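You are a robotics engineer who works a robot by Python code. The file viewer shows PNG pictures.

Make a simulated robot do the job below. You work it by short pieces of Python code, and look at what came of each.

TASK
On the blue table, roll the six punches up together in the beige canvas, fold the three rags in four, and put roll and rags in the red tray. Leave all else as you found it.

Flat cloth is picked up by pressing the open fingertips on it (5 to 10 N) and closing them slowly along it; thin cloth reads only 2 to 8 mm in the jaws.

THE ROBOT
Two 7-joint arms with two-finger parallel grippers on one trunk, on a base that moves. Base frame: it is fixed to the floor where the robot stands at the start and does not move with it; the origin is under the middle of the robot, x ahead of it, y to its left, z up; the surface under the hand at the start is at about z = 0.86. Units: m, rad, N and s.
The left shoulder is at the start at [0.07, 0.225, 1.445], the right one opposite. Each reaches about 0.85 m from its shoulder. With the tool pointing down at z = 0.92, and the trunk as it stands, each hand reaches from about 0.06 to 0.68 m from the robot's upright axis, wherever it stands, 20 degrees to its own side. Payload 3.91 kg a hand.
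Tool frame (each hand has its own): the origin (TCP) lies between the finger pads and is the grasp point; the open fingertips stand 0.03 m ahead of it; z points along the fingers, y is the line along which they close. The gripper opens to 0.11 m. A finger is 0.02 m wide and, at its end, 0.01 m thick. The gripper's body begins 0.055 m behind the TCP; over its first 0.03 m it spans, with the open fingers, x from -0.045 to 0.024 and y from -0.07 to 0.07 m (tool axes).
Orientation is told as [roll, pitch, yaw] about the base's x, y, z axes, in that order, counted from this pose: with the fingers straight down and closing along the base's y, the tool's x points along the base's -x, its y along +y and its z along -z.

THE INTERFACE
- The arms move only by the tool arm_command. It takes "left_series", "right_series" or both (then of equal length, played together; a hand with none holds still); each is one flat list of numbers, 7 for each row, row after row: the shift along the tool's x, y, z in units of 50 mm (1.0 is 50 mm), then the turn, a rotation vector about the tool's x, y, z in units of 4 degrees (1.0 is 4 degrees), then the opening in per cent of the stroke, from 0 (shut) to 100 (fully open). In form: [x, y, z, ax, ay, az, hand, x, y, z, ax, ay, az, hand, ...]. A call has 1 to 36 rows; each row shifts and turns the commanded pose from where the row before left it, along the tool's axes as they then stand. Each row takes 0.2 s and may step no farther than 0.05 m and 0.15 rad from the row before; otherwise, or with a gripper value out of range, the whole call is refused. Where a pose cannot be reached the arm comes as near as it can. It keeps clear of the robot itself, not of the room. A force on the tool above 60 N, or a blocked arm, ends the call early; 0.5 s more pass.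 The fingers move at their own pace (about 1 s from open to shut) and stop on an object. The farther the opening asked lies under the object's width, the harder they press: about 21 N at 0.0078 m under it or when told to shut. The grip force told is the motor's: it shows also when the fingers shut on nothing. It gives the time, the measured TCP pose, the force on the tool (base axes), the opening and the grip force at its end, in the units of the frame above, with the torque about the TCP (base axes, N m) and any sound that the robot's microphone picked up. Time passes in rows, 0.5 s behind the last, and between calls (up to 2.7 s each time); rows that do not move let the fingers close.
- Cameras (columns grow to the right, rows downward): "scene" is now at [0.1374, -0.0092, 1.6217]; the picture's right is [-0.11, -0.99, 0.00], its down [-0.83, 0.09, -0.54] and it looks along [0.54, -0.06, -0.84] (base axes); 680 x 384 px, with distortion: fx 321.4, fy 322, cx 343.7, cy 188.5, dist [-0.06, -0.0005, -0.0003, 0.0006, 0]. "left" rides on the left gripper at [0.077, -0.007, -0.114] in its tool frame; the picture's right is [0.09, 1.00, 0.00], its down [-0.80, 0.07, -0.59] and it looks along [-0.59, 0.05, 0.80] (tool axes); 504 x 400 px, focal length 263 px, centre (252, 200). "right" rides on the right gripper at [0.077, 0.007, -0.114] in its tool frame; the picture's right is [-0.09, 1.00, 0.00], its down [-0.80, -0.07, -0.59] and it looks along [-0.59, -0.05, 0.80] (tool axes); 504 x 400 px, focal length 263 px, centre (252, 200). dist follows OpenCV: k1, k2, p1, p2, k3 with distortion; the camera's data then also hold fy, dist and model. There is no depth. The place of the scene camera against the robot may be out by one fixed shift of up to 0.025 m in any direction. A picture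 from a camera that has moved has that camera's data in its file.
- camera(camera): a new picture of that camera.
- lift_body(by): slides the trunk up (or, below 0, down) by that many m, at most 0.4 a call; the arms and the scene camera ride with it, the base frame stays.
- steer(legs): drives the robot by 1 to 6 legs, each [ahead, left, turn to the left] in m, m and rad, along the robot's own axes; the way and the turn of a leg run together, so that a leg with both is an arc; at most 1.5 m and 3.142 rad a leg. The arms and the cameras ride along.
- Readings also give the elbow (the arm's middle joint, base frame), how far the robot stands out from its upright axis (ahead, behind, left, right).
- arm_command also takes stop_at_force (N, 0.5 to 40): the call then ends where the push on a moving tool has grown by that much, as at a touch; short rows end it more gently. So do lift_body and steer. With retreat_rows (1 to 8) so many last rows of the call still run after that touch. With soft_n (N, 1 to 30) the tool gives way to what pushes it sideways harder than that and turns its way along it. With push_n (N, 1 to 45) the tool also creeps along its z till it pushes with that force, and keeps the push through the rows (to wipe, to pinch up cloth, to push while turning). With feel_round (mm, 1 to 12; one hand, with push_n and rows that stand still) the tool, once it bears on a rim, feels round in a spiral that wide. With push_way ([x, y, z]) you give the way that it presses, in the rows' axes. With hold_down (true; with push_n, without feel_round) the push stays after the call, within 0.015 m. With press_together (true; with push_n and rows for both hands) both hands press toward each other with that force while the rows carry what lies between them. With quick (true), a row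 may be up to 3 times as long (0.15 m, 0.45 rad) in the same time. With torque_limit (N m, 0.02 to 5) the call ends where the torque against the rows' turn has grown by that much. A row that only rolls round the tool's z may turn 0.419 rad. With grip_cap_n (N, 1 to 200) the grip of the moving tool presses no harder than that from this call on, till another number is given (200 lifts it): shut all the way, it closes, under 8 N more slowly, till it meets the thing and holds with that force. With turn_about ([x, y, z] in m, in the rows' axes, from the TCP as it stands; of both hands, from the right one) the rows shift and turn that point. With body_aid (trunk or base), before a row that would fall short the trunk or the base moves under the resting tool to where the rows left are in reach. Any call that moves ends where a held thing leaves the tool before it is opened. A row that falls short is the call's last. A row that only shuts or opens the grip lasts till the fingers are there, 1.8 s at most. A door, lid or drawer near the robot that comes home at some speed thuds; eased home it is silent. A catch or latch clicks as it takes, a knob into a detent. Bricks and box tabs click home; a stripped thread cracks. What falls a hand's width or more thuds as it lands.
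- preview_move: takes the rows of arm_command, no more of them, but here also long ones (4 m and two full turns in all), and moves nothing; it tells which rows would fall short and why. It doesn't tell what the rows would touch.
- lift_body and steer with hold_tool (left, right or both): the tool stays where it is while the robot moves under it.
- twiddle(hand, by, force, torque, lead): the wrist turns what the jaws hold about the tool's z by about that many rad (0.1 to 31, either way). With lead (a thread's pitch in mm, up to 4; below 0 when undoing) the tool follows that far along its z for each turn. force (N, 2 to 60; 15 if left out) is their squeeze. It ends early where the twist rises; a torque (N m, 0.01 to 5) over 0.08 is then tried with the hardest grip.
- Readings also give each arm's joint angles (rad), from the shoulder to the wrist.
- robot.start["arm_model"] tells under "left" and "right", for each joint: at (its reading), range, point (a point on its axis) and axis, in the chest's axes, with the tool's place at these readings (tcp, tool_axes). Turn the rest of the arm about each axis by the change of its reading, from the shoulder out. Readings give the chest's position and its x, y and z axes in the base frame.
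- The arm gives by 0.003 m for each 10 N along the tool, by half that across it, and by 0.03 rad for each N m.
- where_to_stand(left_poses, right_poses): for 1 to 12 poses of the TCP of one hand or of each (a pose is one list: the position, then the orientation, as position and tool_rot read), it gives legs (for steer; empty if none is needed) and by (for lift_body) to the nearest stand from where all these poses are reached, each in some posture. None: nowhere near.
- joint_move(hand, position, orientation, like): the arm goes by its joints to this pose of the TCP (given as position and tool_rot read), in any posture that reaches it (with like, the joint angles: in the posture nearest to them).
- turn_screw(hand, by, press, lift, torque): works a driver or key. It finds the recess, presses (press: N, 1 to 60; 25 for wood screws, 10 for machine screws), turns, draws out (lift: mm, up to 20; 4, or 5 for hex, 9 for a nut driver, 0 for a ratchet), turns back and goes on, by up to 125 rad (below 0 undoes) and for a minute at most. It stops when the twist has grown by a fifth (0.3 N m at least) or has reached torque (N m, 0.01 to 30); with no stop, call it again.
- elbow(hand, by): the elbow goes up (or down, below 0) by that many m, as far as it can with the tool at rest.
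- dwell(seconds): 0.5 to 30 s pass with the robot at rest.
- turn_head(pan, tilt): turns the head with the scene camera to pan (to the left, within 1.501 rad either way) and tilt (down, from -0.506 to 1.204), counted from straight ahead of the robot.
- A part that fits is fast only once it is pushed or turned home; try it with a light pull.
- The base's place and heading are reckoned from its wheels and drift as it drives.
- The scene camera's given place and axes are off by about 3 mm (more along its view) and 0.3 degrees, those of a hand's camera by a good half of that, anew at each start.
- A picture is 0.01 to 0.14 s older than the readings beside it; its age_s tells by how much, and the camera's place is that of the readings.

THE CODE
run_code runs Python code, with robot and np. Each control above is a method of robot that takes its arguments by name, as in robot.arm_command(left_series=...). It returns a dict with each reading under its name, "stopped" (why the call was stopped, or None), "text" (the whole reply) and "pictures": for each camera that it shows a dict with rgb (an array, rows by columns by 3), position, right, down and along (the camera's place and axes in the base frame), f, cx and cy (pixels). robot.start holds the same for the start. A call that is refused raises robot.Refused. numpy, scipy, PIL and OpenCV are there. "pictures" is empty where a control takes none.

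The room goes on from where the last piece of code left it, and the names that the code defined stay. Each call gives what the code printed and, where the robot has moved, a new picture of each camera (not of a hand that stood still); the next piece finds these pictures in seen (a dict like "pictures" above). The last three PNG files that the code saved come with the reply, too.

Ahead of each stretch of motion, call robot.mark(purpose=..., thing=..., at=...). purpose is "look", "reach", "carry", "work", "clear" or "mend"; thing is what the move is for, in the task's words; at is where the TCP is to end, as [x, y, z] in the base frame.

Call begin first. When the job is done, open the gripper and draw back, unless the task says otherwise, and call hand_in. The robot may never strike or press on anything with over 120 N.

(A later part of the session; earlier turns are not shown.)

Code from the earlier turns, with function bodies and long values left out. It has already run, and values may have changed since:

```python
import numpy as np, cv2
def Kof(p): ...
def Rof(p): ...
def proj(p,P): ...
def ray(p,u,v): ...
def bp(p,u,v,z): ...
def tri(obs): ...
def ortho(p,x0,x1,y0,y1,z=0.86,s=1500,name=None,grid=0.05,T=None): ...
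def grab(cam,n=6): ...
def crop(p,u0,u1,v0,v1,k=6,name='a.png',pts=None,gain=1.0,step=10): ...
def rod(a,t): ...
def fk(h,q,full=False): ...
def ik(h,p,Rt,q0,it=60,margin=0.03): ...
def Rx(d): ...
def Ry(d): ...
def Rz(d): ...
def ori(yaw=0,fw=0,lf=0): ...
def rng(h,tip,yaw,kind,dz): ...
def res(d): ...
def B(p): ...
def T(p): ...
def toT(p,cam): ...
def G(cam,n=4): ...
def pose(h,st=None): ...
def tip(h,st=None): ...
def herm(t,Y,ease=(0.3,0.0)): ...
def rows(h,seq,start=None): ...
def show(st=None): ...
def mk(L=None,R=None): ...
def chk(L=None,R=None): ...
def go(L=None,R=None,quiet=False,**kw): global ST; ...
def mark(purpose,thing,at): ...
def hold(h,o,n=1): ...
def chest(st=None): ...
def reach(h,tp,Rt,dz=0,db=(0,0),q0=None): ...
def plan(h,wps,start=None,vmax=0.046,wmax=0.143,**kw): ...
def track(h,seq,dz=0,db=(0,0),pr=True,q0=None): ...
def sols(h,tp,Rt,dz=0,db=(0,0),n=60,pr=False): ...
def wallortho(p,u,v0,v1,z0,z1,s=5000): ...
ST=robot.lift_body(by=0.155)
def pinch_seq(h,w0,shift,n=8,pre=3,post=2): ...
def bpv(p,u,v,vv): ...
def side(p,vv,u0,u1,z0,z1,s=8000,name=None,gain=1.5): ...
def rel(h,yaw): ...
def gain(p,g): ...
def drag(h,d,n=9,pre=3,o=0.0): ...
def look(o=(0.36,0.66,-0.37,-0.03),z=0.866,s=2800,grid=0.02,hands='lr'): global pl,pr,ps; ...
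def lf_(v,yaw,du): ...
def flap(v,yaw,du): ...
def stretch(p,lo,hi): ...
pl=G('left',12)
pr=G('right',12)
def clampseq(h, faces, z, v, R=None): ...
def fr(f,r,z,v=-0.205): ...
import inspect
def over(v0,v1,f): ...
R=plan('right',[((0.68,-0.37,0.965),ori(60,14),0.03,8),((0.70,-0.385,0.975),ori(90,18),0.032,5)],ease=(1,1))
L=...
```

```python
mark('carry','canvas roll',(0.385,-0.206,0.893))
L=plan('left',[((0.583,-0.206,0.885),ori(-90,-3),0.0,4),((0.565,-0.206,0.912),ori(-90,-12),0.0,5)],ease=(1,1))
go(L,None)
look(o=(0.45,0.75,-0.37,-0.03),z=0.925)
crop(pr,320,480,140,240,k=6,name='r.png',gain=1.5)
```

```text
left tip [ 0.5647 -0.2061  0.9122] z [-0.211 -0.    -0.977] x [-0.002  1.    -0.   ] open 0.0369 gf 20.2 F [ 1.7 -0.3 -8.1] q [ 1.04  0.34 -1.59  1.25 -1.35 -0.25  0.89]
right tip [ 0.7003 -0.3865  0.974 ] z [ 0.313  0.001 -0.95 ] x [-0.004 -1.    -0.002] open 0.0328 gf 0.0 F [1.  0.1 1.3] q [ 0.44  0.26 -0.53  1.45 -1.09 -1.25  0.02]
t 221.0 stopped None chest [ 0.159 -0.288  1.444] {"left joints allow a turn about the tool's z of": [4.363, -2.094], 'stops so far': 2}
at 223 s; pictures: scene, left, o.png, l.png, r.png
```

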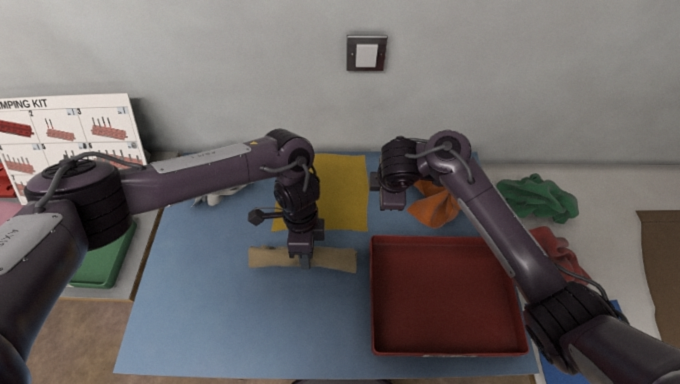

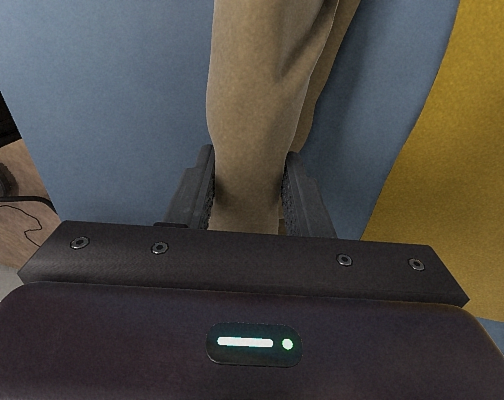

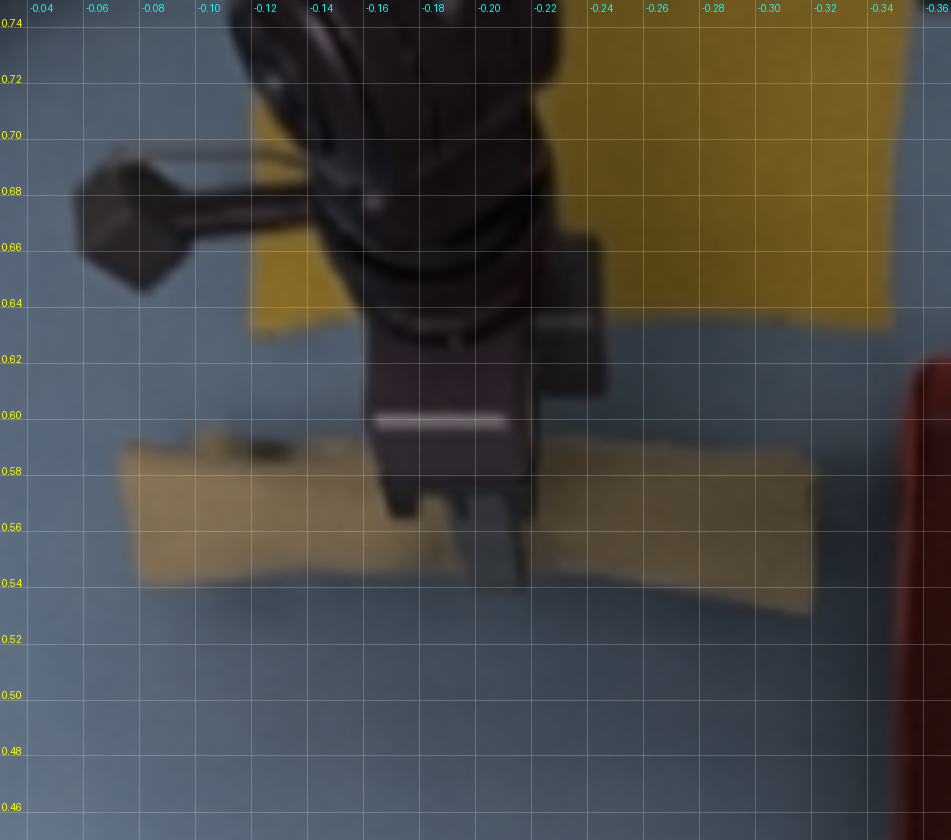

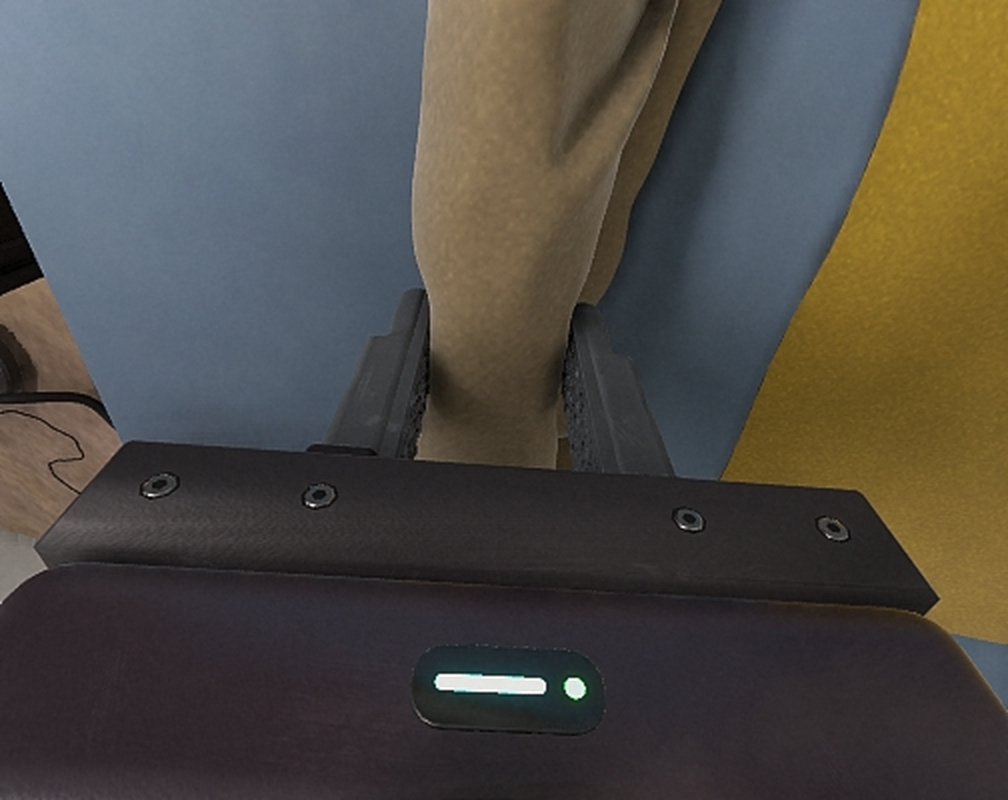

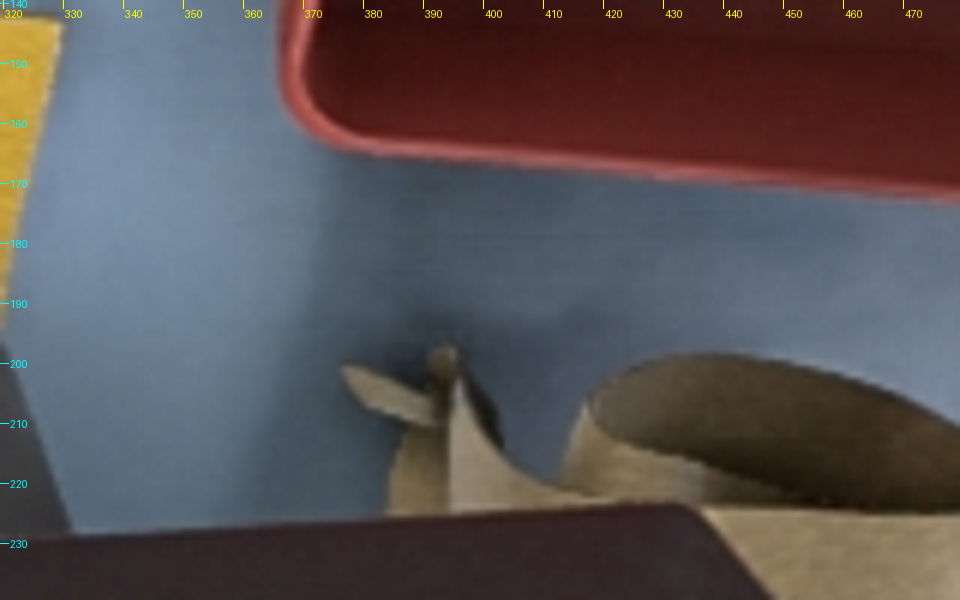

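```python
L=plan('left',[((0.36,-0.19,0.922),ori(-90,-22),0.0,9),((0.337,-0.19,0.912),ori(-90,-25),0.0,3),((0.347,-0.19,0.896),None,0.0,3),((0.372,-0.19,0.882),None,0.0,4),((0.388,-0.19,0.874),ori(-90,-16),0.0,4)],ease=(1,1))
track('left',L)
go(L,None)
look(o=(0.30,0.55,-0.37,-0.03),z=0.885,hands='l')
```

```text
left min J6 -0.45 max err 0.3 last [ 0.81  0.54 -1.68  1.68 -1.25 -0.45  1.09  0.26]
left tip [ 0.3879 -0.1899  0.8746] z [-0.274 -0.004 -0.962] x [-0.005  1.    -0.003] open 0.0367 gf 20.3 F [-0.5 -0.4 -4.6] q [ 0.95  0.52 -1.86  1.71 -1.14 -0.36  1.16]
right tip [ 0.7002 -0.3861  0.9742] z [ 0.313  0.    -0.95 ] x [-0.006 -1.    -0.002] open 0.0328 gf 0.1 F [1.3 0.4 0.9] q [ 0.44  0.26 -0.53  1.44 -1.08 -1.25  0.02]
t 231.2 stopped None chest [ 0.158 -0.288  1.445] {"left joints allow a turn about the tool's z of": [4.538, -1.92], 'stops so far': 2}
at 232 s; pictures: scene, left, o.png, l.png
```

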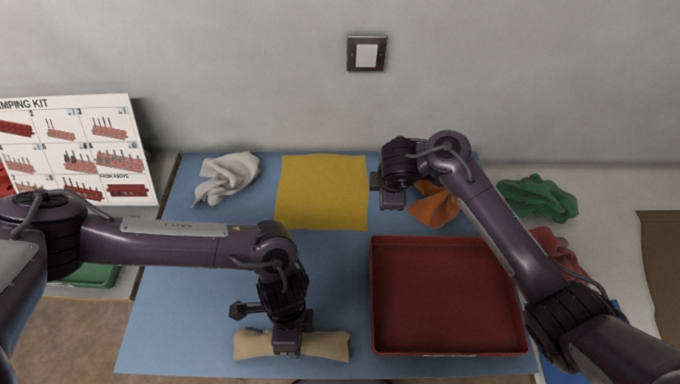

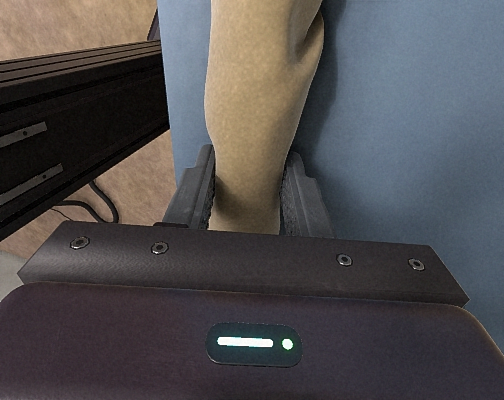

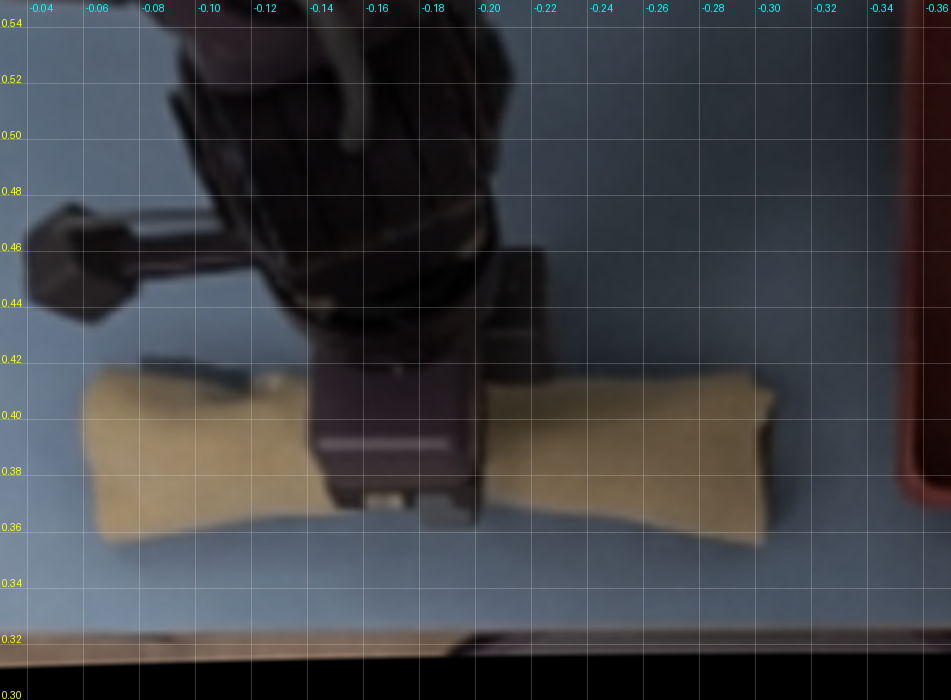

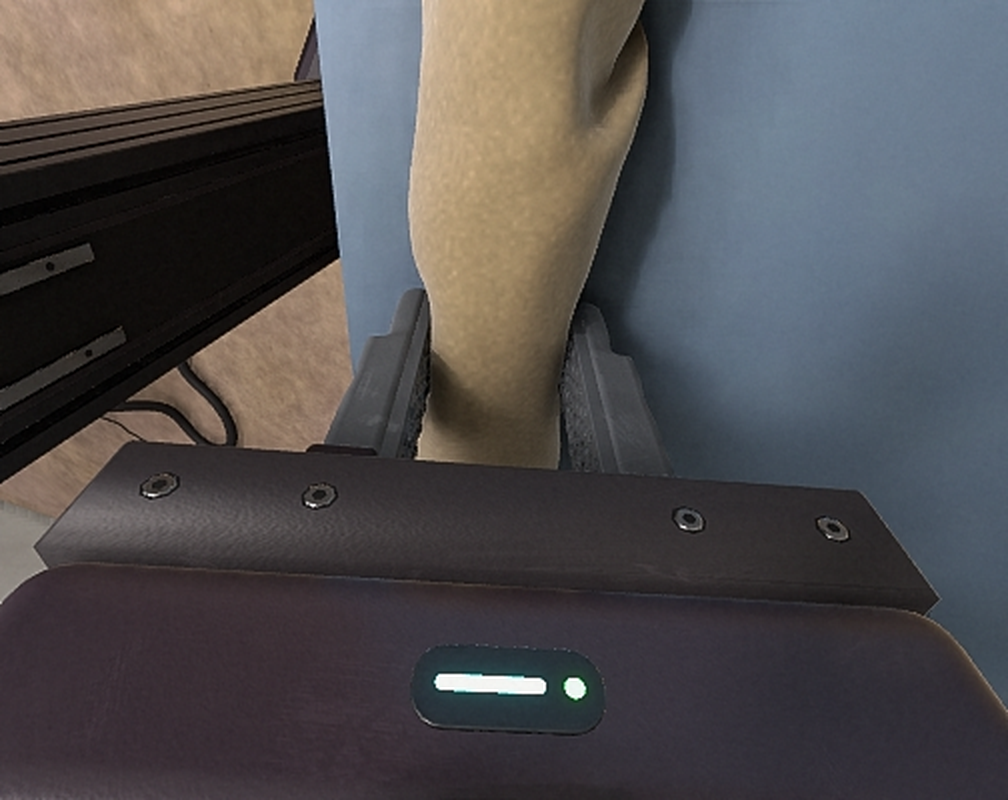

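```python
L=plan('left',[((0.395,-0.19,0.8665),ori(-90,-4),0.0,4),(None,None,0.036,1),(None,None,0.066,5),((0.400,-0.19,0.925),ori(-90,0),0.070,4)],ease=(1,1))
mark('clear','canvas roll',(0.40,-0.19,0.955))
go(L,None)
look(o=(0.30,0.55,-0.37,-0.03),z=0.875,hands='l')
```

```text
left tip [ 0.4    -0.1909  0.9244] z [ 0.     0.002 -1.   ] x [0.003 1.    0.002] open 0.0694 gf 0.1 F [ 1.6 -1.1 -2.8] q [ 1.02  0.58 -1.9   2.01 -1.17 -0.68  1.36]
right tip [ 0.7002 -0.3864  0.9743] z [ 0.313  0.    -0.95 ] x [-0.006 -1.    -0.002] open 0.0328 gf 0.1 F [1.2 0.3 1. ] q [ 0.44  0.26 -0.53  1.44 -1.08 -1.24  0.02]
t 235.7 stopped None chest [ 0.158 -0.289  1.445] {"left joints allow a turn about the tool's z of": [4.712, -1.745], 'stops so far': 2}
at 236 s; pictures: scene, left, o.png, l.png
```

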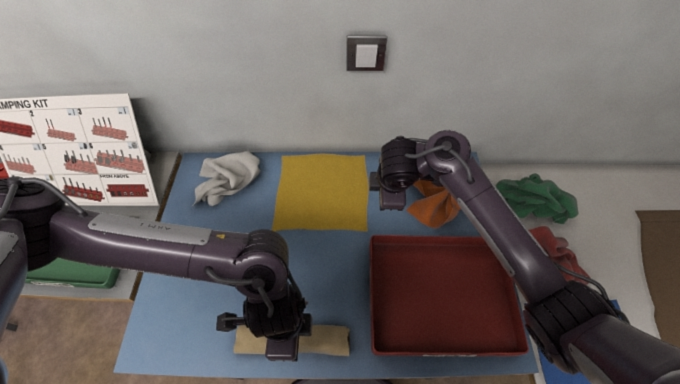

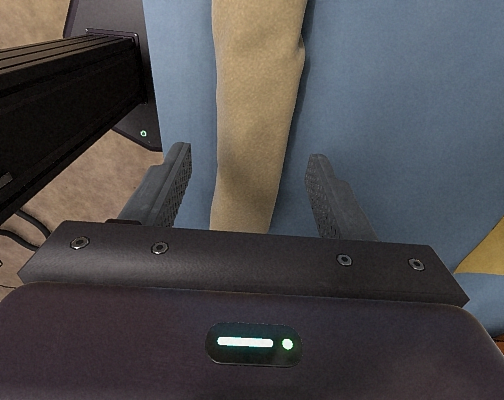

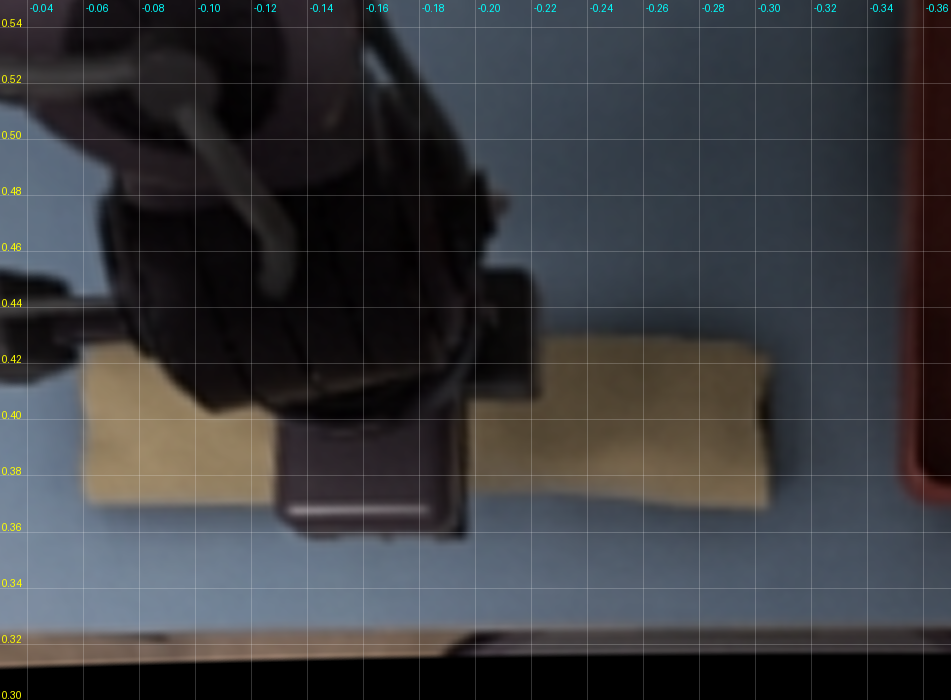

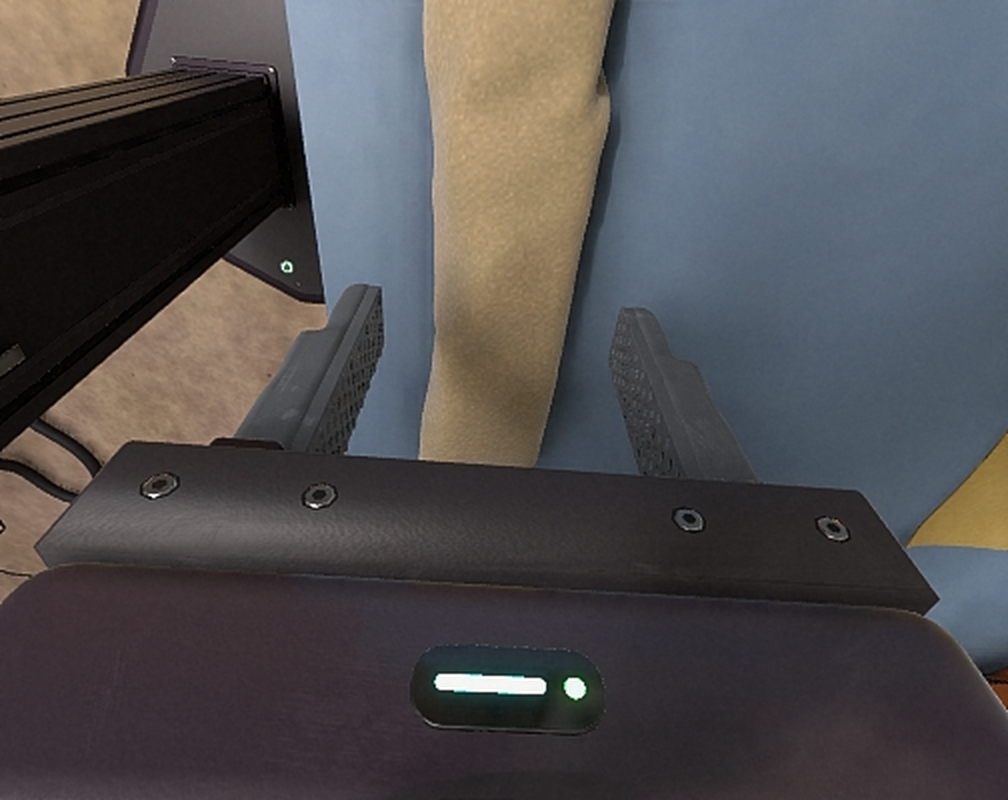

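```python
ps=G('scene',8)
ortho(ps,0.60,0.96,-0.40,-0.04,z=0.861,s=2600,name='o.png',grid=0.02)
pr=G('right',6)
crop(pr,110,350,115,240,k=4,name='r.png',gain=1.3)
for dz in (0,-0.04,-0.08,-0.12):
    print('dz',dz)
    L=plan('left',[((0.70,-0.12,0.94),ori(-90,0),0.03,8),((0.787,-0.118,0.861),ori(-90,0),0.03,6),((0.76,-0.118,1.01),ori(-90,10),0.0,6)],ease=(1,1)); track('left',L,dz=dz)
    R=plan('right',[((0.787,-0.34,0.861),ori(90,0),0.03,8),((0.76,-0.34,1.01),ori(90,10),0.0,6)],ease=(1,1)); track('right',R,dz=dz)
```

```text
dz 0
left min J6 -0.59 max err 30.3 last [ 1.44  0.44 -1.86  1.15 -1.07 -0.09  0.73  0.03]
right min J6 -1.20 max err 36.7 last [ 1.29 -0.37  1.34  0.06  1.26 -0.08 -2.78 36.65]
dz -0.04
left min J6 -0.54 max err 13.5 last [ 1.53  0.47 -1.87  1.22 -1.13 -0.05  0.77  0.02]
right min J6 -1.64 max err 58.5 last [ 0.59 -0.16 -0.47  1.18  0.76 -1.64 -1.84  0.5 ]
dz -0.08
left min J6 -0.48 max err 65.5 last [ 1.44 -0.07 -1.48  0.06 -1.44 -0.13  0.12 65.52]
right min J6 -1.64 max err 13.4 last [ 0.81 -0.16 -0.09  0.95 -1.44 -1.64  0.04 13.35]
dz -0.12
left min J6 -0.36 max err 0.3 last [ 1.54  0.52 -1.59  1.27 -1.39 -0.14  0.74  0.02]
right min J6 -1.64 max err 35.7 last [ 0.91 -0.17 -0.08  0.87 -1.44 -1.64  0.04 35.73]
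at 236 s; pictures: o.png, r.png
```

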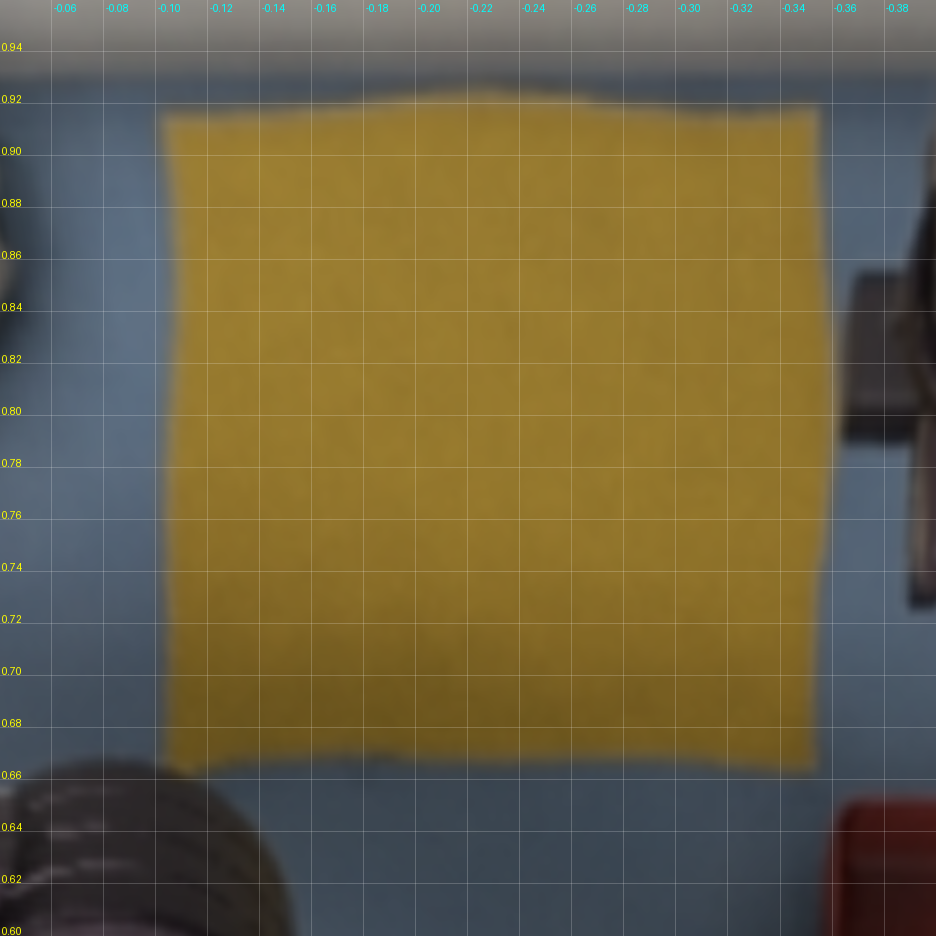

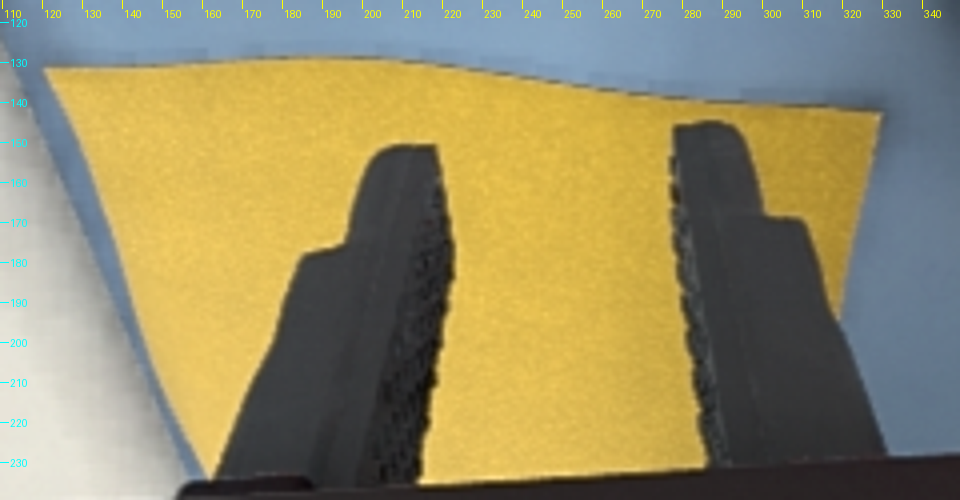

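```python
print(ST['text'][:2500])
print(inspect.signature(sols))
for dz in (-0.08,-0.12,-0.16):
    for lf in (0,12):
        print('R',dz,lf); 
        try: print(sols('right',(0.785,-0.34,0.861),ori(90,0,lf),dz))
        except Exception as e: print(e)
```

```text
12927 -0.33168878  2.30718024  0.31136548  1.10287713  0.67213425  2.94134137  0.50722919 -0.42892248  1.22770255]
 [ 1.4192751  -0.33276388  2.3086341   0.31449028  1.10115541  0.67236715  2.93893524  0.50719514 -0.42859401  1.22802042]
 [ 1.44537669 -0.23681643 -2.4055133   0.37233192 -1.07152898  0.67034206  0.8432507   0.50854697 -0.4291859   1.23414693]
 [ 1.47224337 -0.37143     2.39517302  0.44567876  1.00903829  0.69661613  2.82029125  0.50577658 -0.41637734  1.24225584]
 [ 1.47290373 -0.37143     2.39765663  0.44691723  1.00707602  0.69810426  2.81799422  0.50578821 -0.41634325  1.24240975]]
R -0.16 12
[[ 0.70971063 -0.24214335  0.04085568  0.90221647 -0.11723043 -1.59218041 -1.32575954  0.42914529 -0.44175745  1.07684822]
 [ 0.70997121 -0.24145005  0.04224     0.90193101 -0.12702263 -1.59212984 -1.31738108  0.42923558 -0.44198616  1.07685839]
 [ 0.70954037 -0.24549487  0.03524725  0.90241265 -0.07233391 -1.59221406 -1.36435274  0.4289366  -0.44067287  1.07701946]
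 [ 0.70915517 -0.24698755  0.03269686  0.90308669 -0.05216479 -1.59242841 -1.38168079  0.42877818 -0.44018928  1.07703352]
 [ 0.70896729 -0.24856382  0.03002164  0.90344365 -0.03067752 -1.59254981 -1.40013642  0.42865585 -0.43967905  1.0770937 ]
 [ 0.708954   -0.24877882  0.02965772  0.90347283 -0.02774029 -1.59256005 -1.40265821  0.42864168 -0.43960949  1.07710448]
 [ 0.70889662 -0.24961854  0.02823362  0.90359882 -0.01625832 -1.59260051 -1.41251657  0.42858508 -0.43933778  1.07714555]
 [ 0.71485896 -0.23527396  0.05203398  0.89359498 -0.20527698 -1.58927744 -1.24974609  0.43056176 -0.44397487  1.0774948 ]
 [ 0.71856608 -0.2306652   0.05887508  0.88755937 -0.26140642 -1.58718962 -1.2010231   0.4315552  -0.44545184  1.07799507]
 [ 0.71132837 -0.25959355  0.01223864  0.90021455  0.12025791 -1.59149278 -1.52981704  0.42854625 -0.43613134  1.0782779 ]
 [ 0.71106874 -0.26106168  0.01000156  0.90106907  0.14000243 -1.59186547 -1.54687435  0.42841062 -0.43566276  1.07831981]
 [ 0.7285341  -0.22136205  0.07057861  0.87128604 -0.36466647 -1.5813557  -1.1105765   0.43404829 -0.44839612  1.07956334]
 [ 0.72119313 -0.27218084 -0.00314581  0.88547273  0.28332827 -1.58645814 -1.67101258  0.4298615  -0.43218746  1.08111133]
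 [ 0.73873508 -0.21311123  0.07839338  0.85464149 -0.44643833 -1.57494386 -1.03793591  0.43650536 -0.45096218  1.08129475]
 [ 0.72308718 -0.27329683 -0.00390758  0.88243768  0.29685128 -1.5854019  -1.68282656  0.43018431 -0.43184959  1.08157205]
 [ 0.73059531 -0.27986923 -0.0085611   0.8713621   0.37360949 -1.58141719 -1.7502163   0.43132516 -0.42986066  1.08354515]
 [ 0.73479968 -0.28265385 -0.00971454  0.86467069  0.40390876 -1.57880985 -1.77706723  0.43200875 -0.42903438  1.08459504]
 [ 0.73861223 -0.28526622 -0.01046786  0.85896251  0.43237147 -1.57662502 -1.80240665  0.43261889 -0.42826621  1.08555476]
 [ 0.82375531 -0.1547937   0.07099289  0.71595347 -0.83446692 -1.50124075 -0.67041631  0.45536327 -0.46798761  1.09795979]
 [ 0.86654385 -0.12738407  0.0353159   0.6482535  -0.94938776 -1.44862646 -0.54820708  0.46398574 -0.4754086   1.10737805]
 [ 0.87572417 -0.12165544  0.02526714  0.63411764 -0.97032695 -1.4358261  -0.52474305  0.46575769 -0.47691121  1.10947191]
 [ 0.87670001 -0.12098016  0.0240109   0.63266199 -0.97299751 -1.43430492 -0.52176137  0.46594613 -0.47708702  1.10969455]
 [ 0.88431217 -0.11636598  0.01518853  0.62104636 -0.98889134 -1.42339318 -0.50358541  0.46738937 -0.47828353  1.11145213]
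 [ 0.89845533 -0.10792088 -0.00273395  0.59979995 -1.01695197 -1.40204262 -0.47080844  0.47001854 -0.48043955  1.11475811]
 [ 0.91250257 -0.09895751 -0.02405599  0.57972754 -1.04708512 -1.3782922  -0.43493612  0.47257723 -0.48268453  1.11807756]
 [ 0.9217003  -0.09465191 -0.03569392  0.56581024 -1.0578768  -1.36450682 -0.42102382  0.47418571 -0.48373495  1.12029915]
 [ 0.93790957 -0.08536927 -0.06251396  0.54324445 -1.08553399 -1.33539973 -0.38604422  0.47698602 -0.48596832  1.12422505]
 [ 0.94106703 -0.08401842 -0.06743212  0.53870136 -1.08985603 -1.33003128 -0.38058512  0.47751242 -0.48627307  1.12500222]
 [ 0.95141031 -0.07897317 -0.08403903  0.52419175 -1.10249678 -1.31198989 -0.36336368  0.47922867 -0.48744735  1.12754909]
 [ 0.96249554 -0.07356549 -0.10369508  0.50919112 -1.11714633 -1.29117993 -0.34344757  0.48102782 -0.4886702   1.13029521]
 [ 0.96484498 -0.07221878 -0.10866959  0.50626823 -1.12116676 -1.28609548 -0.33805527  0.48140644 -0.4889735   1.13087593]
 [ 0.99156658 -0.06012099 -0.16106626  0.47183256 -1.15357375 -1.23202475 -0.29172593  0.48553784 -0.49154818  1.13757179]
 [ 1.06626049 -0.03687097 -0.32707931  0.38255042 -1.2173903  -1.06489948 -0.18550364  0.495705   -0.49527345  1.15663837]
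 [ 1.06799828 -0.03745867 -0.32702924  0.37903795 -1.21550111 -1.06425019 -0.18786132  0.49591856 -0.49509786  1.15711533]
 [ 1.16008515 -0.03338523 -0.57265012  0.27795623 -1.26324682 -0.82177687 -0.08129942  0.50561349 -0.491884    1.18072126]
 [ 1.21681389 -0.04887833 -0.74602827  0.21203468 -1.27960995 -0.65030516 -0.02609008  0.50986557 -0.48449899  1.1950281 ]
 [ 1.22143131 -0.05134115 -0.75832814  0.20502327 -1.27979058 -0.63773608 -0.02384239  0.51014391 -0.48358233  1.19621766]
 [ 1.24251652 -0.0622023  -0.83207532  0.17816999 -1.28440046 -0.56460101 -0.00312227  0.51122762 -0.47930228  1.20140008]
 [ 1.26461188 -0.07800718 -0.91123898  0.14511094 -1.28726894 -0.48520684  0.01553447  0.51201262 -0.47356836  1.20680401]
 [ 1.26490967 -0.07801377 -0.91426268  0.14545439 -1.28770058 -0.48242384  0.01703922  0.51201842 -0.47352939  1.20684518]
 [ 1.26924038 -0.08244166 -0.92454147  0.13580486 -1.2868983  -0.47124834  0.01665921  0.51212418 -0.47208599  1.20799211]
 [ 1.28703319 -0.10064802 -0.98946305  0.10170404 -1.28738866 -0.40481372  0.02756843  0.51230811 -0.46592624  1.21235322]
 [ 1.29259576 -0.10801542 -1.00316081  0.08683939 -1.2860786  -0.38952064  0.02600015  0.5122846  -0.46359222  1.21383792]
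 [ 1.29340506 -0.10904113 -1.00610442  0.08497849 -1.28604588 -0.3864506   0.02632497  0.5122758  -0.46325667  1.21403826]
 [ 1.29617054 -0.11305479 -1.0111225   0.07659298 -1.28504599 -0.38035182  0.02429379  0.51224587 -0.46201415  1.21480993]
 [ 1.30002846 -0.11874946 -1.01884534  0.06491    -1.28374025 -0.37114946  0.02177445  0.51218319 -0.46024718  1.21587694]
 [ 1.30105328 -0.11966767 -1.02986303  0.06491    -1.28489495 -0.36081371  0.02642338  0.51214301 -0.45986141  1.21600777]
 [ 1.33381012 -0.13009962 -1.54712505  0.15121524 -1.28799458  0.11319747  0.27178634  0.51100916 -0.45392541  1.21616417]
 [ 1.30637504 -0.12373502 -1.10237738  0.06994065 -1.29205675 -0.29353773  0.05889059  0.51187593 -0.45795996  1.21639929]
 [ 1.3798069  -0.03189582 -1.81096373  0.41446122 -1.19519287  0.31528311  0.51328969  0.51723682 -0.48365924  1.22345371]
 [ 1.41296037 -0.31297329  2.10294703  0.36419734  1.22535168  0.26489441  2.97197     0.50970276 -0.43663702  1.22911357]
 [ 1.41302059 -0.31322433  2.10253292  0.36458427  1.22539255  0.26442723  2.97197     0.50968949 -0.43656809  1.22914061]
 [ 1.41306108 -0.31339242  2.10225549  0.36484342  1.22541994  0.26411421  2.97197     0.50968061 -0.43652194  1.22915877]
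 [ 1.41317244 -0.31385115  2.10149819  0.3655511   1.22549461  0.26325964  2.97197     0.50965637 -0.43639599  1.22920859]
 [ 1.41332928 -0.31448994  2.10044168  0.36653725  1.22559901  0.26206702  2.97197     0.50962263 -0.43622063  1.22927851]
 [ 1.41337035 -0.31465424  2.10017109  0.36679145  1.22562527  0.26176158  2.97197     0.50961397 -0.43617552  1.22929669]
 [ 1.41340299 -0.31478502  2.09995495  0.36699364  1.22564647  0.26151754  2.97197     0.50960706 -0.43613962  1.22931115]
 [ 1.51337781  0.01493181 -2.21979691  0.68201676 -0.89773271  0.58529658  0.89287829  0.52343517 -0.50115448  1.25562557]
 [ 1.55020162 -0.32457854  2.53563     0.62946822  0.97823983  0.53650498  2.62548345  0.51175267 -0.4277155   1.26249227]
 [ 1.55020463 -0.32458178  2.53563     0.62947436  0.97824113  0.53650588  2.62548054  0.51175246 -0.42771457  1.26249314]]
at 236 s; pictures: none, as the robot has not moved
```

```python
print({k:v for k,v in ST.items() if 'stand' in k or 'out' in k or 'base' in k})
print([k for k in ST.keys()])
```

```text
{"left joints allow a turn about the tool's z of": [4.712, -1.745], 'stands out': [0.57, 0.26, 0.44, 0.37]}
['stopped', 'text', 'time', 'left_position', 'left_tool_rot', 'left_force', 'left_wrist_torque', 'left_opening', 'left_finger_force', 'left_joint angles', 'left_elbow', 'right_position', 'right_tool_rot', 'right_force', 'right_wrist_torque', 'right_opening', 'right_finger_force', 'right_joint angles', 'right_elbow', "left joints allow a turn about the tool's z of", 'trunk travel left (down, up)', 'robot x, y, heading', 'stands out', 'chest position', 'chest axes', 'head pan, tilt', 'stops so far', 'pictures']
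at 236 s; pictures: none, as the robot has not moved
```

```python
L=plan('left',[((0.64,-0.135,0.925),ori(-90,0),0.035,7),((0.684,-0.122,0.885),ori(-90,0),0.03,3),((0.685,-0.122,0.8645),None,0.03,3)],ease=(1,1))
R=plan('right',[((0.69,-0.35,0.925),ori(90,6),0.03,7),((0.688,-0.338,0.885),ori(90,0),0.03,3),((0.688,-0.338,0.8642),None,0.03,3)],ease=(1,1))
print(len(L),len(R)); track('left',L);track('right',R)
print(chk(L,R)['text'])
s=drag('left',np.array([-0.1,0,0]),9,3,0.03)
print([np.round(a[0][0],3) for a in s],s[-1][2])
```

```text
13 13
left min J6 -0.60 max err 0.2 last [ 1.13  0.3  -1.84  0.86 -0.99 -0.07  0.59  0.17]
right min J6 -1.26 max err 0.0 last [ 0.67 -0.01 -0.62  0.67 -0.88 -1.09 -0.23  0.01]
left 13 rows; max step 0.040 m 0.001 rad
right 13 rows; max step 0.016 m 0.043 rad
every row is in reach
every row is in reach
[np.float64(0.4), np.float64(0.4), np.float64(0.4), np.float64(0.389), np.float64(0.378), np.float64(0.367), np.float64(0.356), np.float64(0.344), np.float64(0.333), np.float64(0.322), np.float64(0.311), np.float64(0.3)] 0.03
at 236 s; pictures: scene
```

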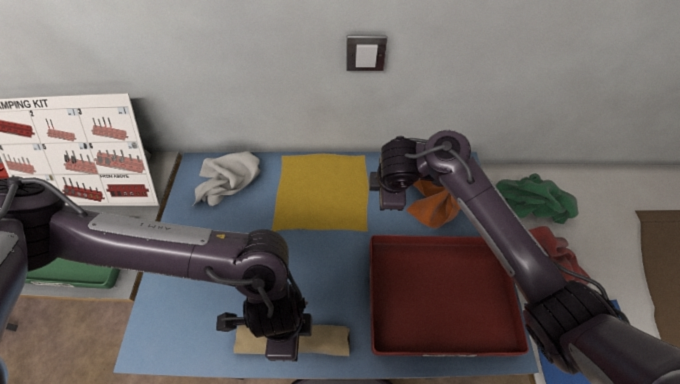

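```python
mark('reach','yellow rag',(0.685,-0.122,0.894))
go(L,R,quiet=True)
def slide(h,pts,o,pre=2):
    p,Rm=pose(h); seq=[(p.copy(),Rm,o)]*pre
    return seq+[(p+np.array([d[0],d[1],0.0]),Rm,o) for d in pts]
pts=[(-0.004,0.006),(-0.012,0.015),(-0.025,0.024),(-0.042,0.031),(-0.061,0.036),(-0.08,0.039),(-0.097,0.041),(-0.109,0.042),(-0.115,0.042)]
mark('work','yellow rag',(0.57,-0.08,0.892))
go(slide('left',pts,0.03),slide('right',pts,0.03),push_n=4)
look(o=(0.50,0.86,-0.38,-0.02),z=0.861,s=2600)
```

```text
left tip [ 0.572  -0.0793  0.862 ] z [ 0.004  0.002 -1.   ] x [0.    1.    0.002] open 0.0293 gf 0.1 F [1.5 1.1 6.3] q [ 1.04  0.69 -1.8   1.45 -0.94 -0.34  0.7 ]
right tip [ 0.5718 -0.2943  0.8617] z [-0.002 -0.004 -1.   ] x [ 0.003 -1.     0.004] open 0.0296 gf 0.0 F [1.1 1.  3.9] q [ 0.34  0.05 -0.66  1.18 -1.   -1.28  0.04]
t 242.0 stopped None chest [ 0.157 -0.287  1.445] {"left joints allow a turn about the tool's z of": [4.014, -5.411], "right joints allow a turn about the tool's z of": [3.142, -4.538], 'stops so far': 2}
at 242 s; pictures: scene, right, left, o.png, l.png, r.png
```

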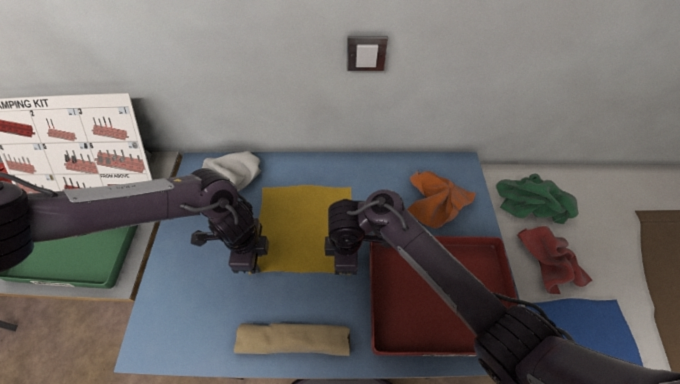

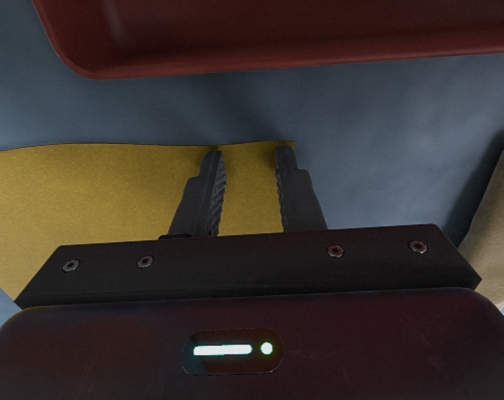

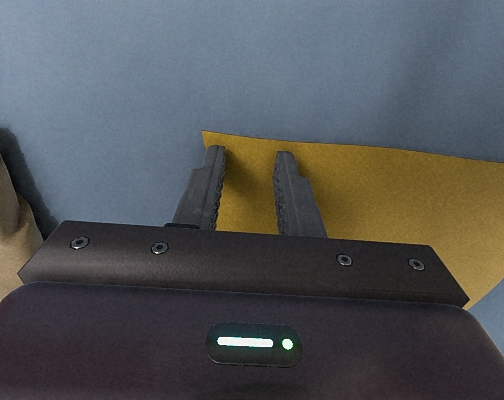

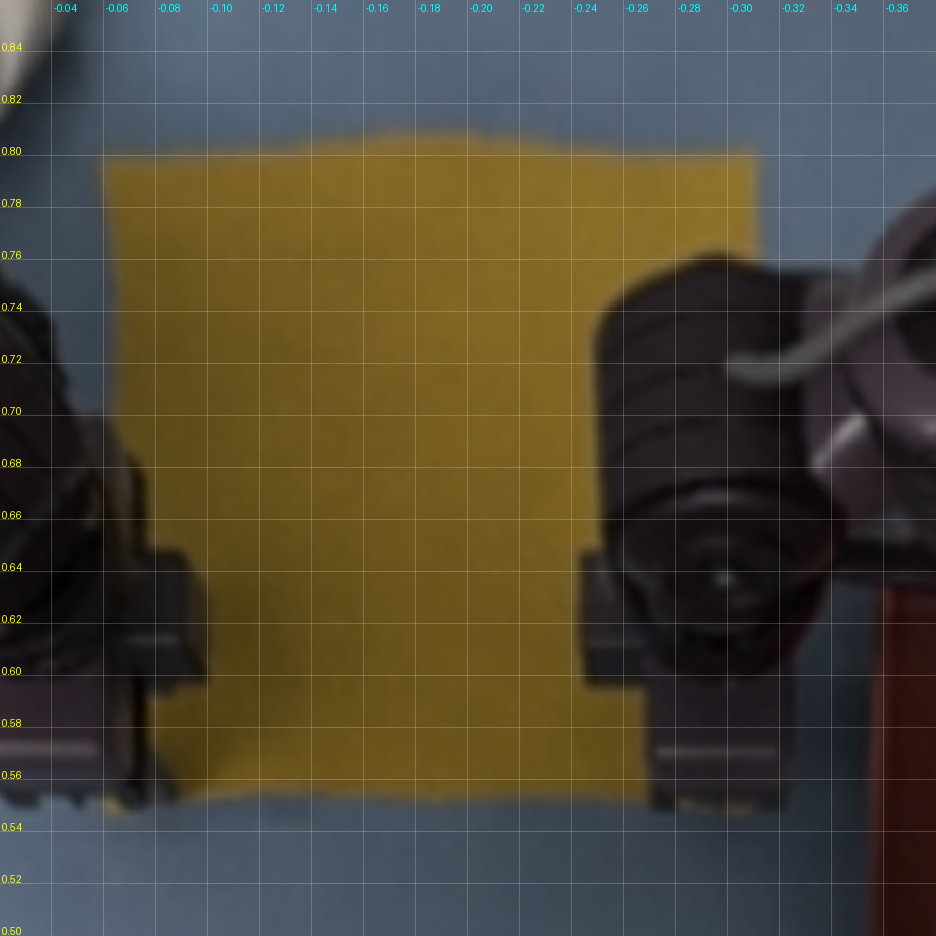

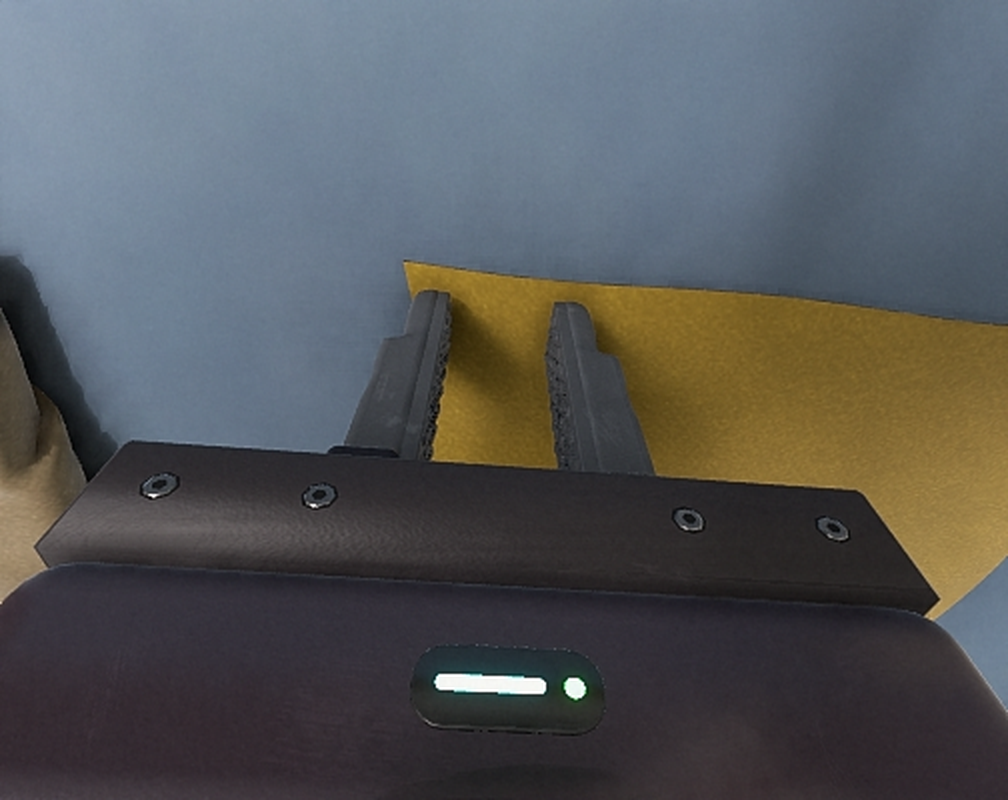

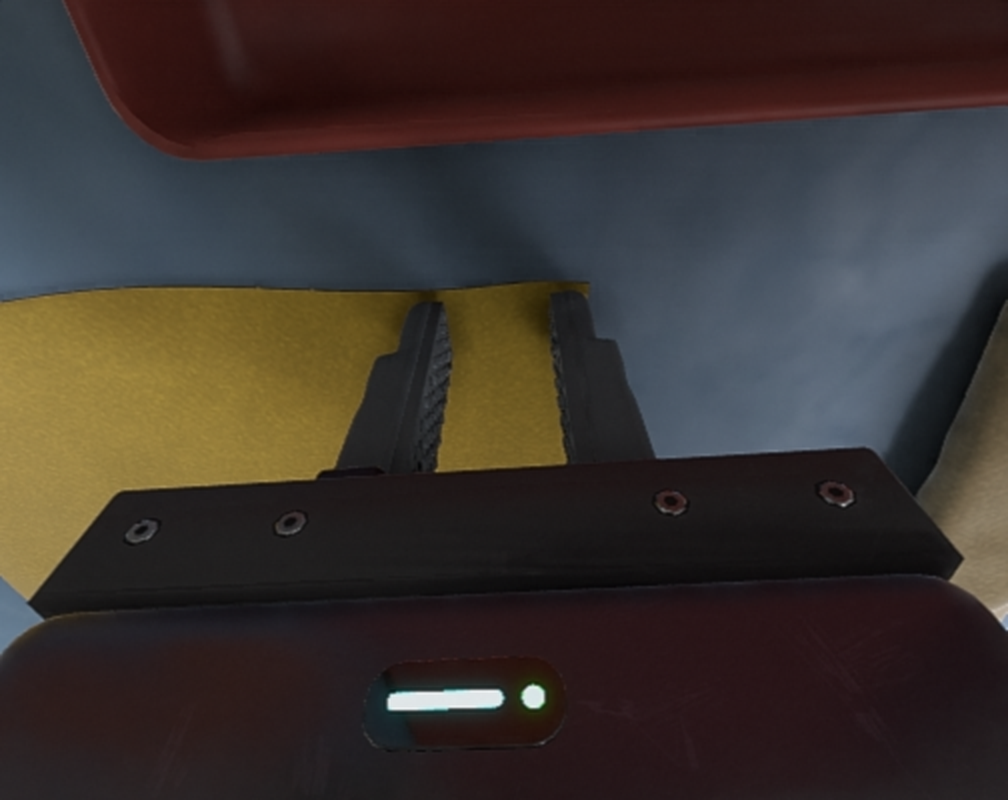

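```python
tl=tip('left');tr=tip('right')
L=plan('left',[(tl+[0,0,0.012],None,0.03,2),((0.63,-0.082,0.90),ori(-90,0),0.032,3),((0.670,-0.083,0.895),None,0.032,3)],ease=(1,1))
R=plan('right',[(tr+[0,0,0.012],None,0.03,2),((0.63,-0.294,0.90),ori(90,0),0.032,3),((0.671,-0.294,0.895),None,0.032,3)],ease=(1,1))
mark('reach','yellow rag',(0.67,-0.083,0.892))
go(L,R)
pl=G('left',4);pr=G('right',4)
ortho(pl,0.50,0.84,-0.16,0.0,z=0.862,s=2800,name='l.png',grid=0.02)
ortho(pr,0.50,0.84,-0.38,-0.22,z=0.8617,s=2800,name='r.png',grid=0.02)
```

```text
left tip [ 0.6692 -0.082   0.8918] z [-0.005  0.    -1.   ] x [ 0.002  1.    -0.   ] open 0.0324 gf 0.2 F [-0.8 -1.2 -1.8] q [ 1.14  0.52 -1.74  1.11 -1.06 -0.17  0.58]
right tip [ 0.6714 -0.2946  0.8929] z [-0.005  0.002 -1.   ] x [ 0.003 -1.    -0.002] open 0.0328 gf 0.1 F [-0.6  0.2  0.8] q [ 0.61 -0.06 -0.56  0.83 -0.97 -1.24 -0.12]
t 244.1 stopped None chest [ 0.16  -0.287  1.445] {"left joints allow a turn about the tool's z of": [4.014, -5.411], "right joints allow a turn about the tool's z of": [1.571, -4.363], 'stops so far': 2}
at 244 s; pictures: scene, right, left, l.png, r.png
```

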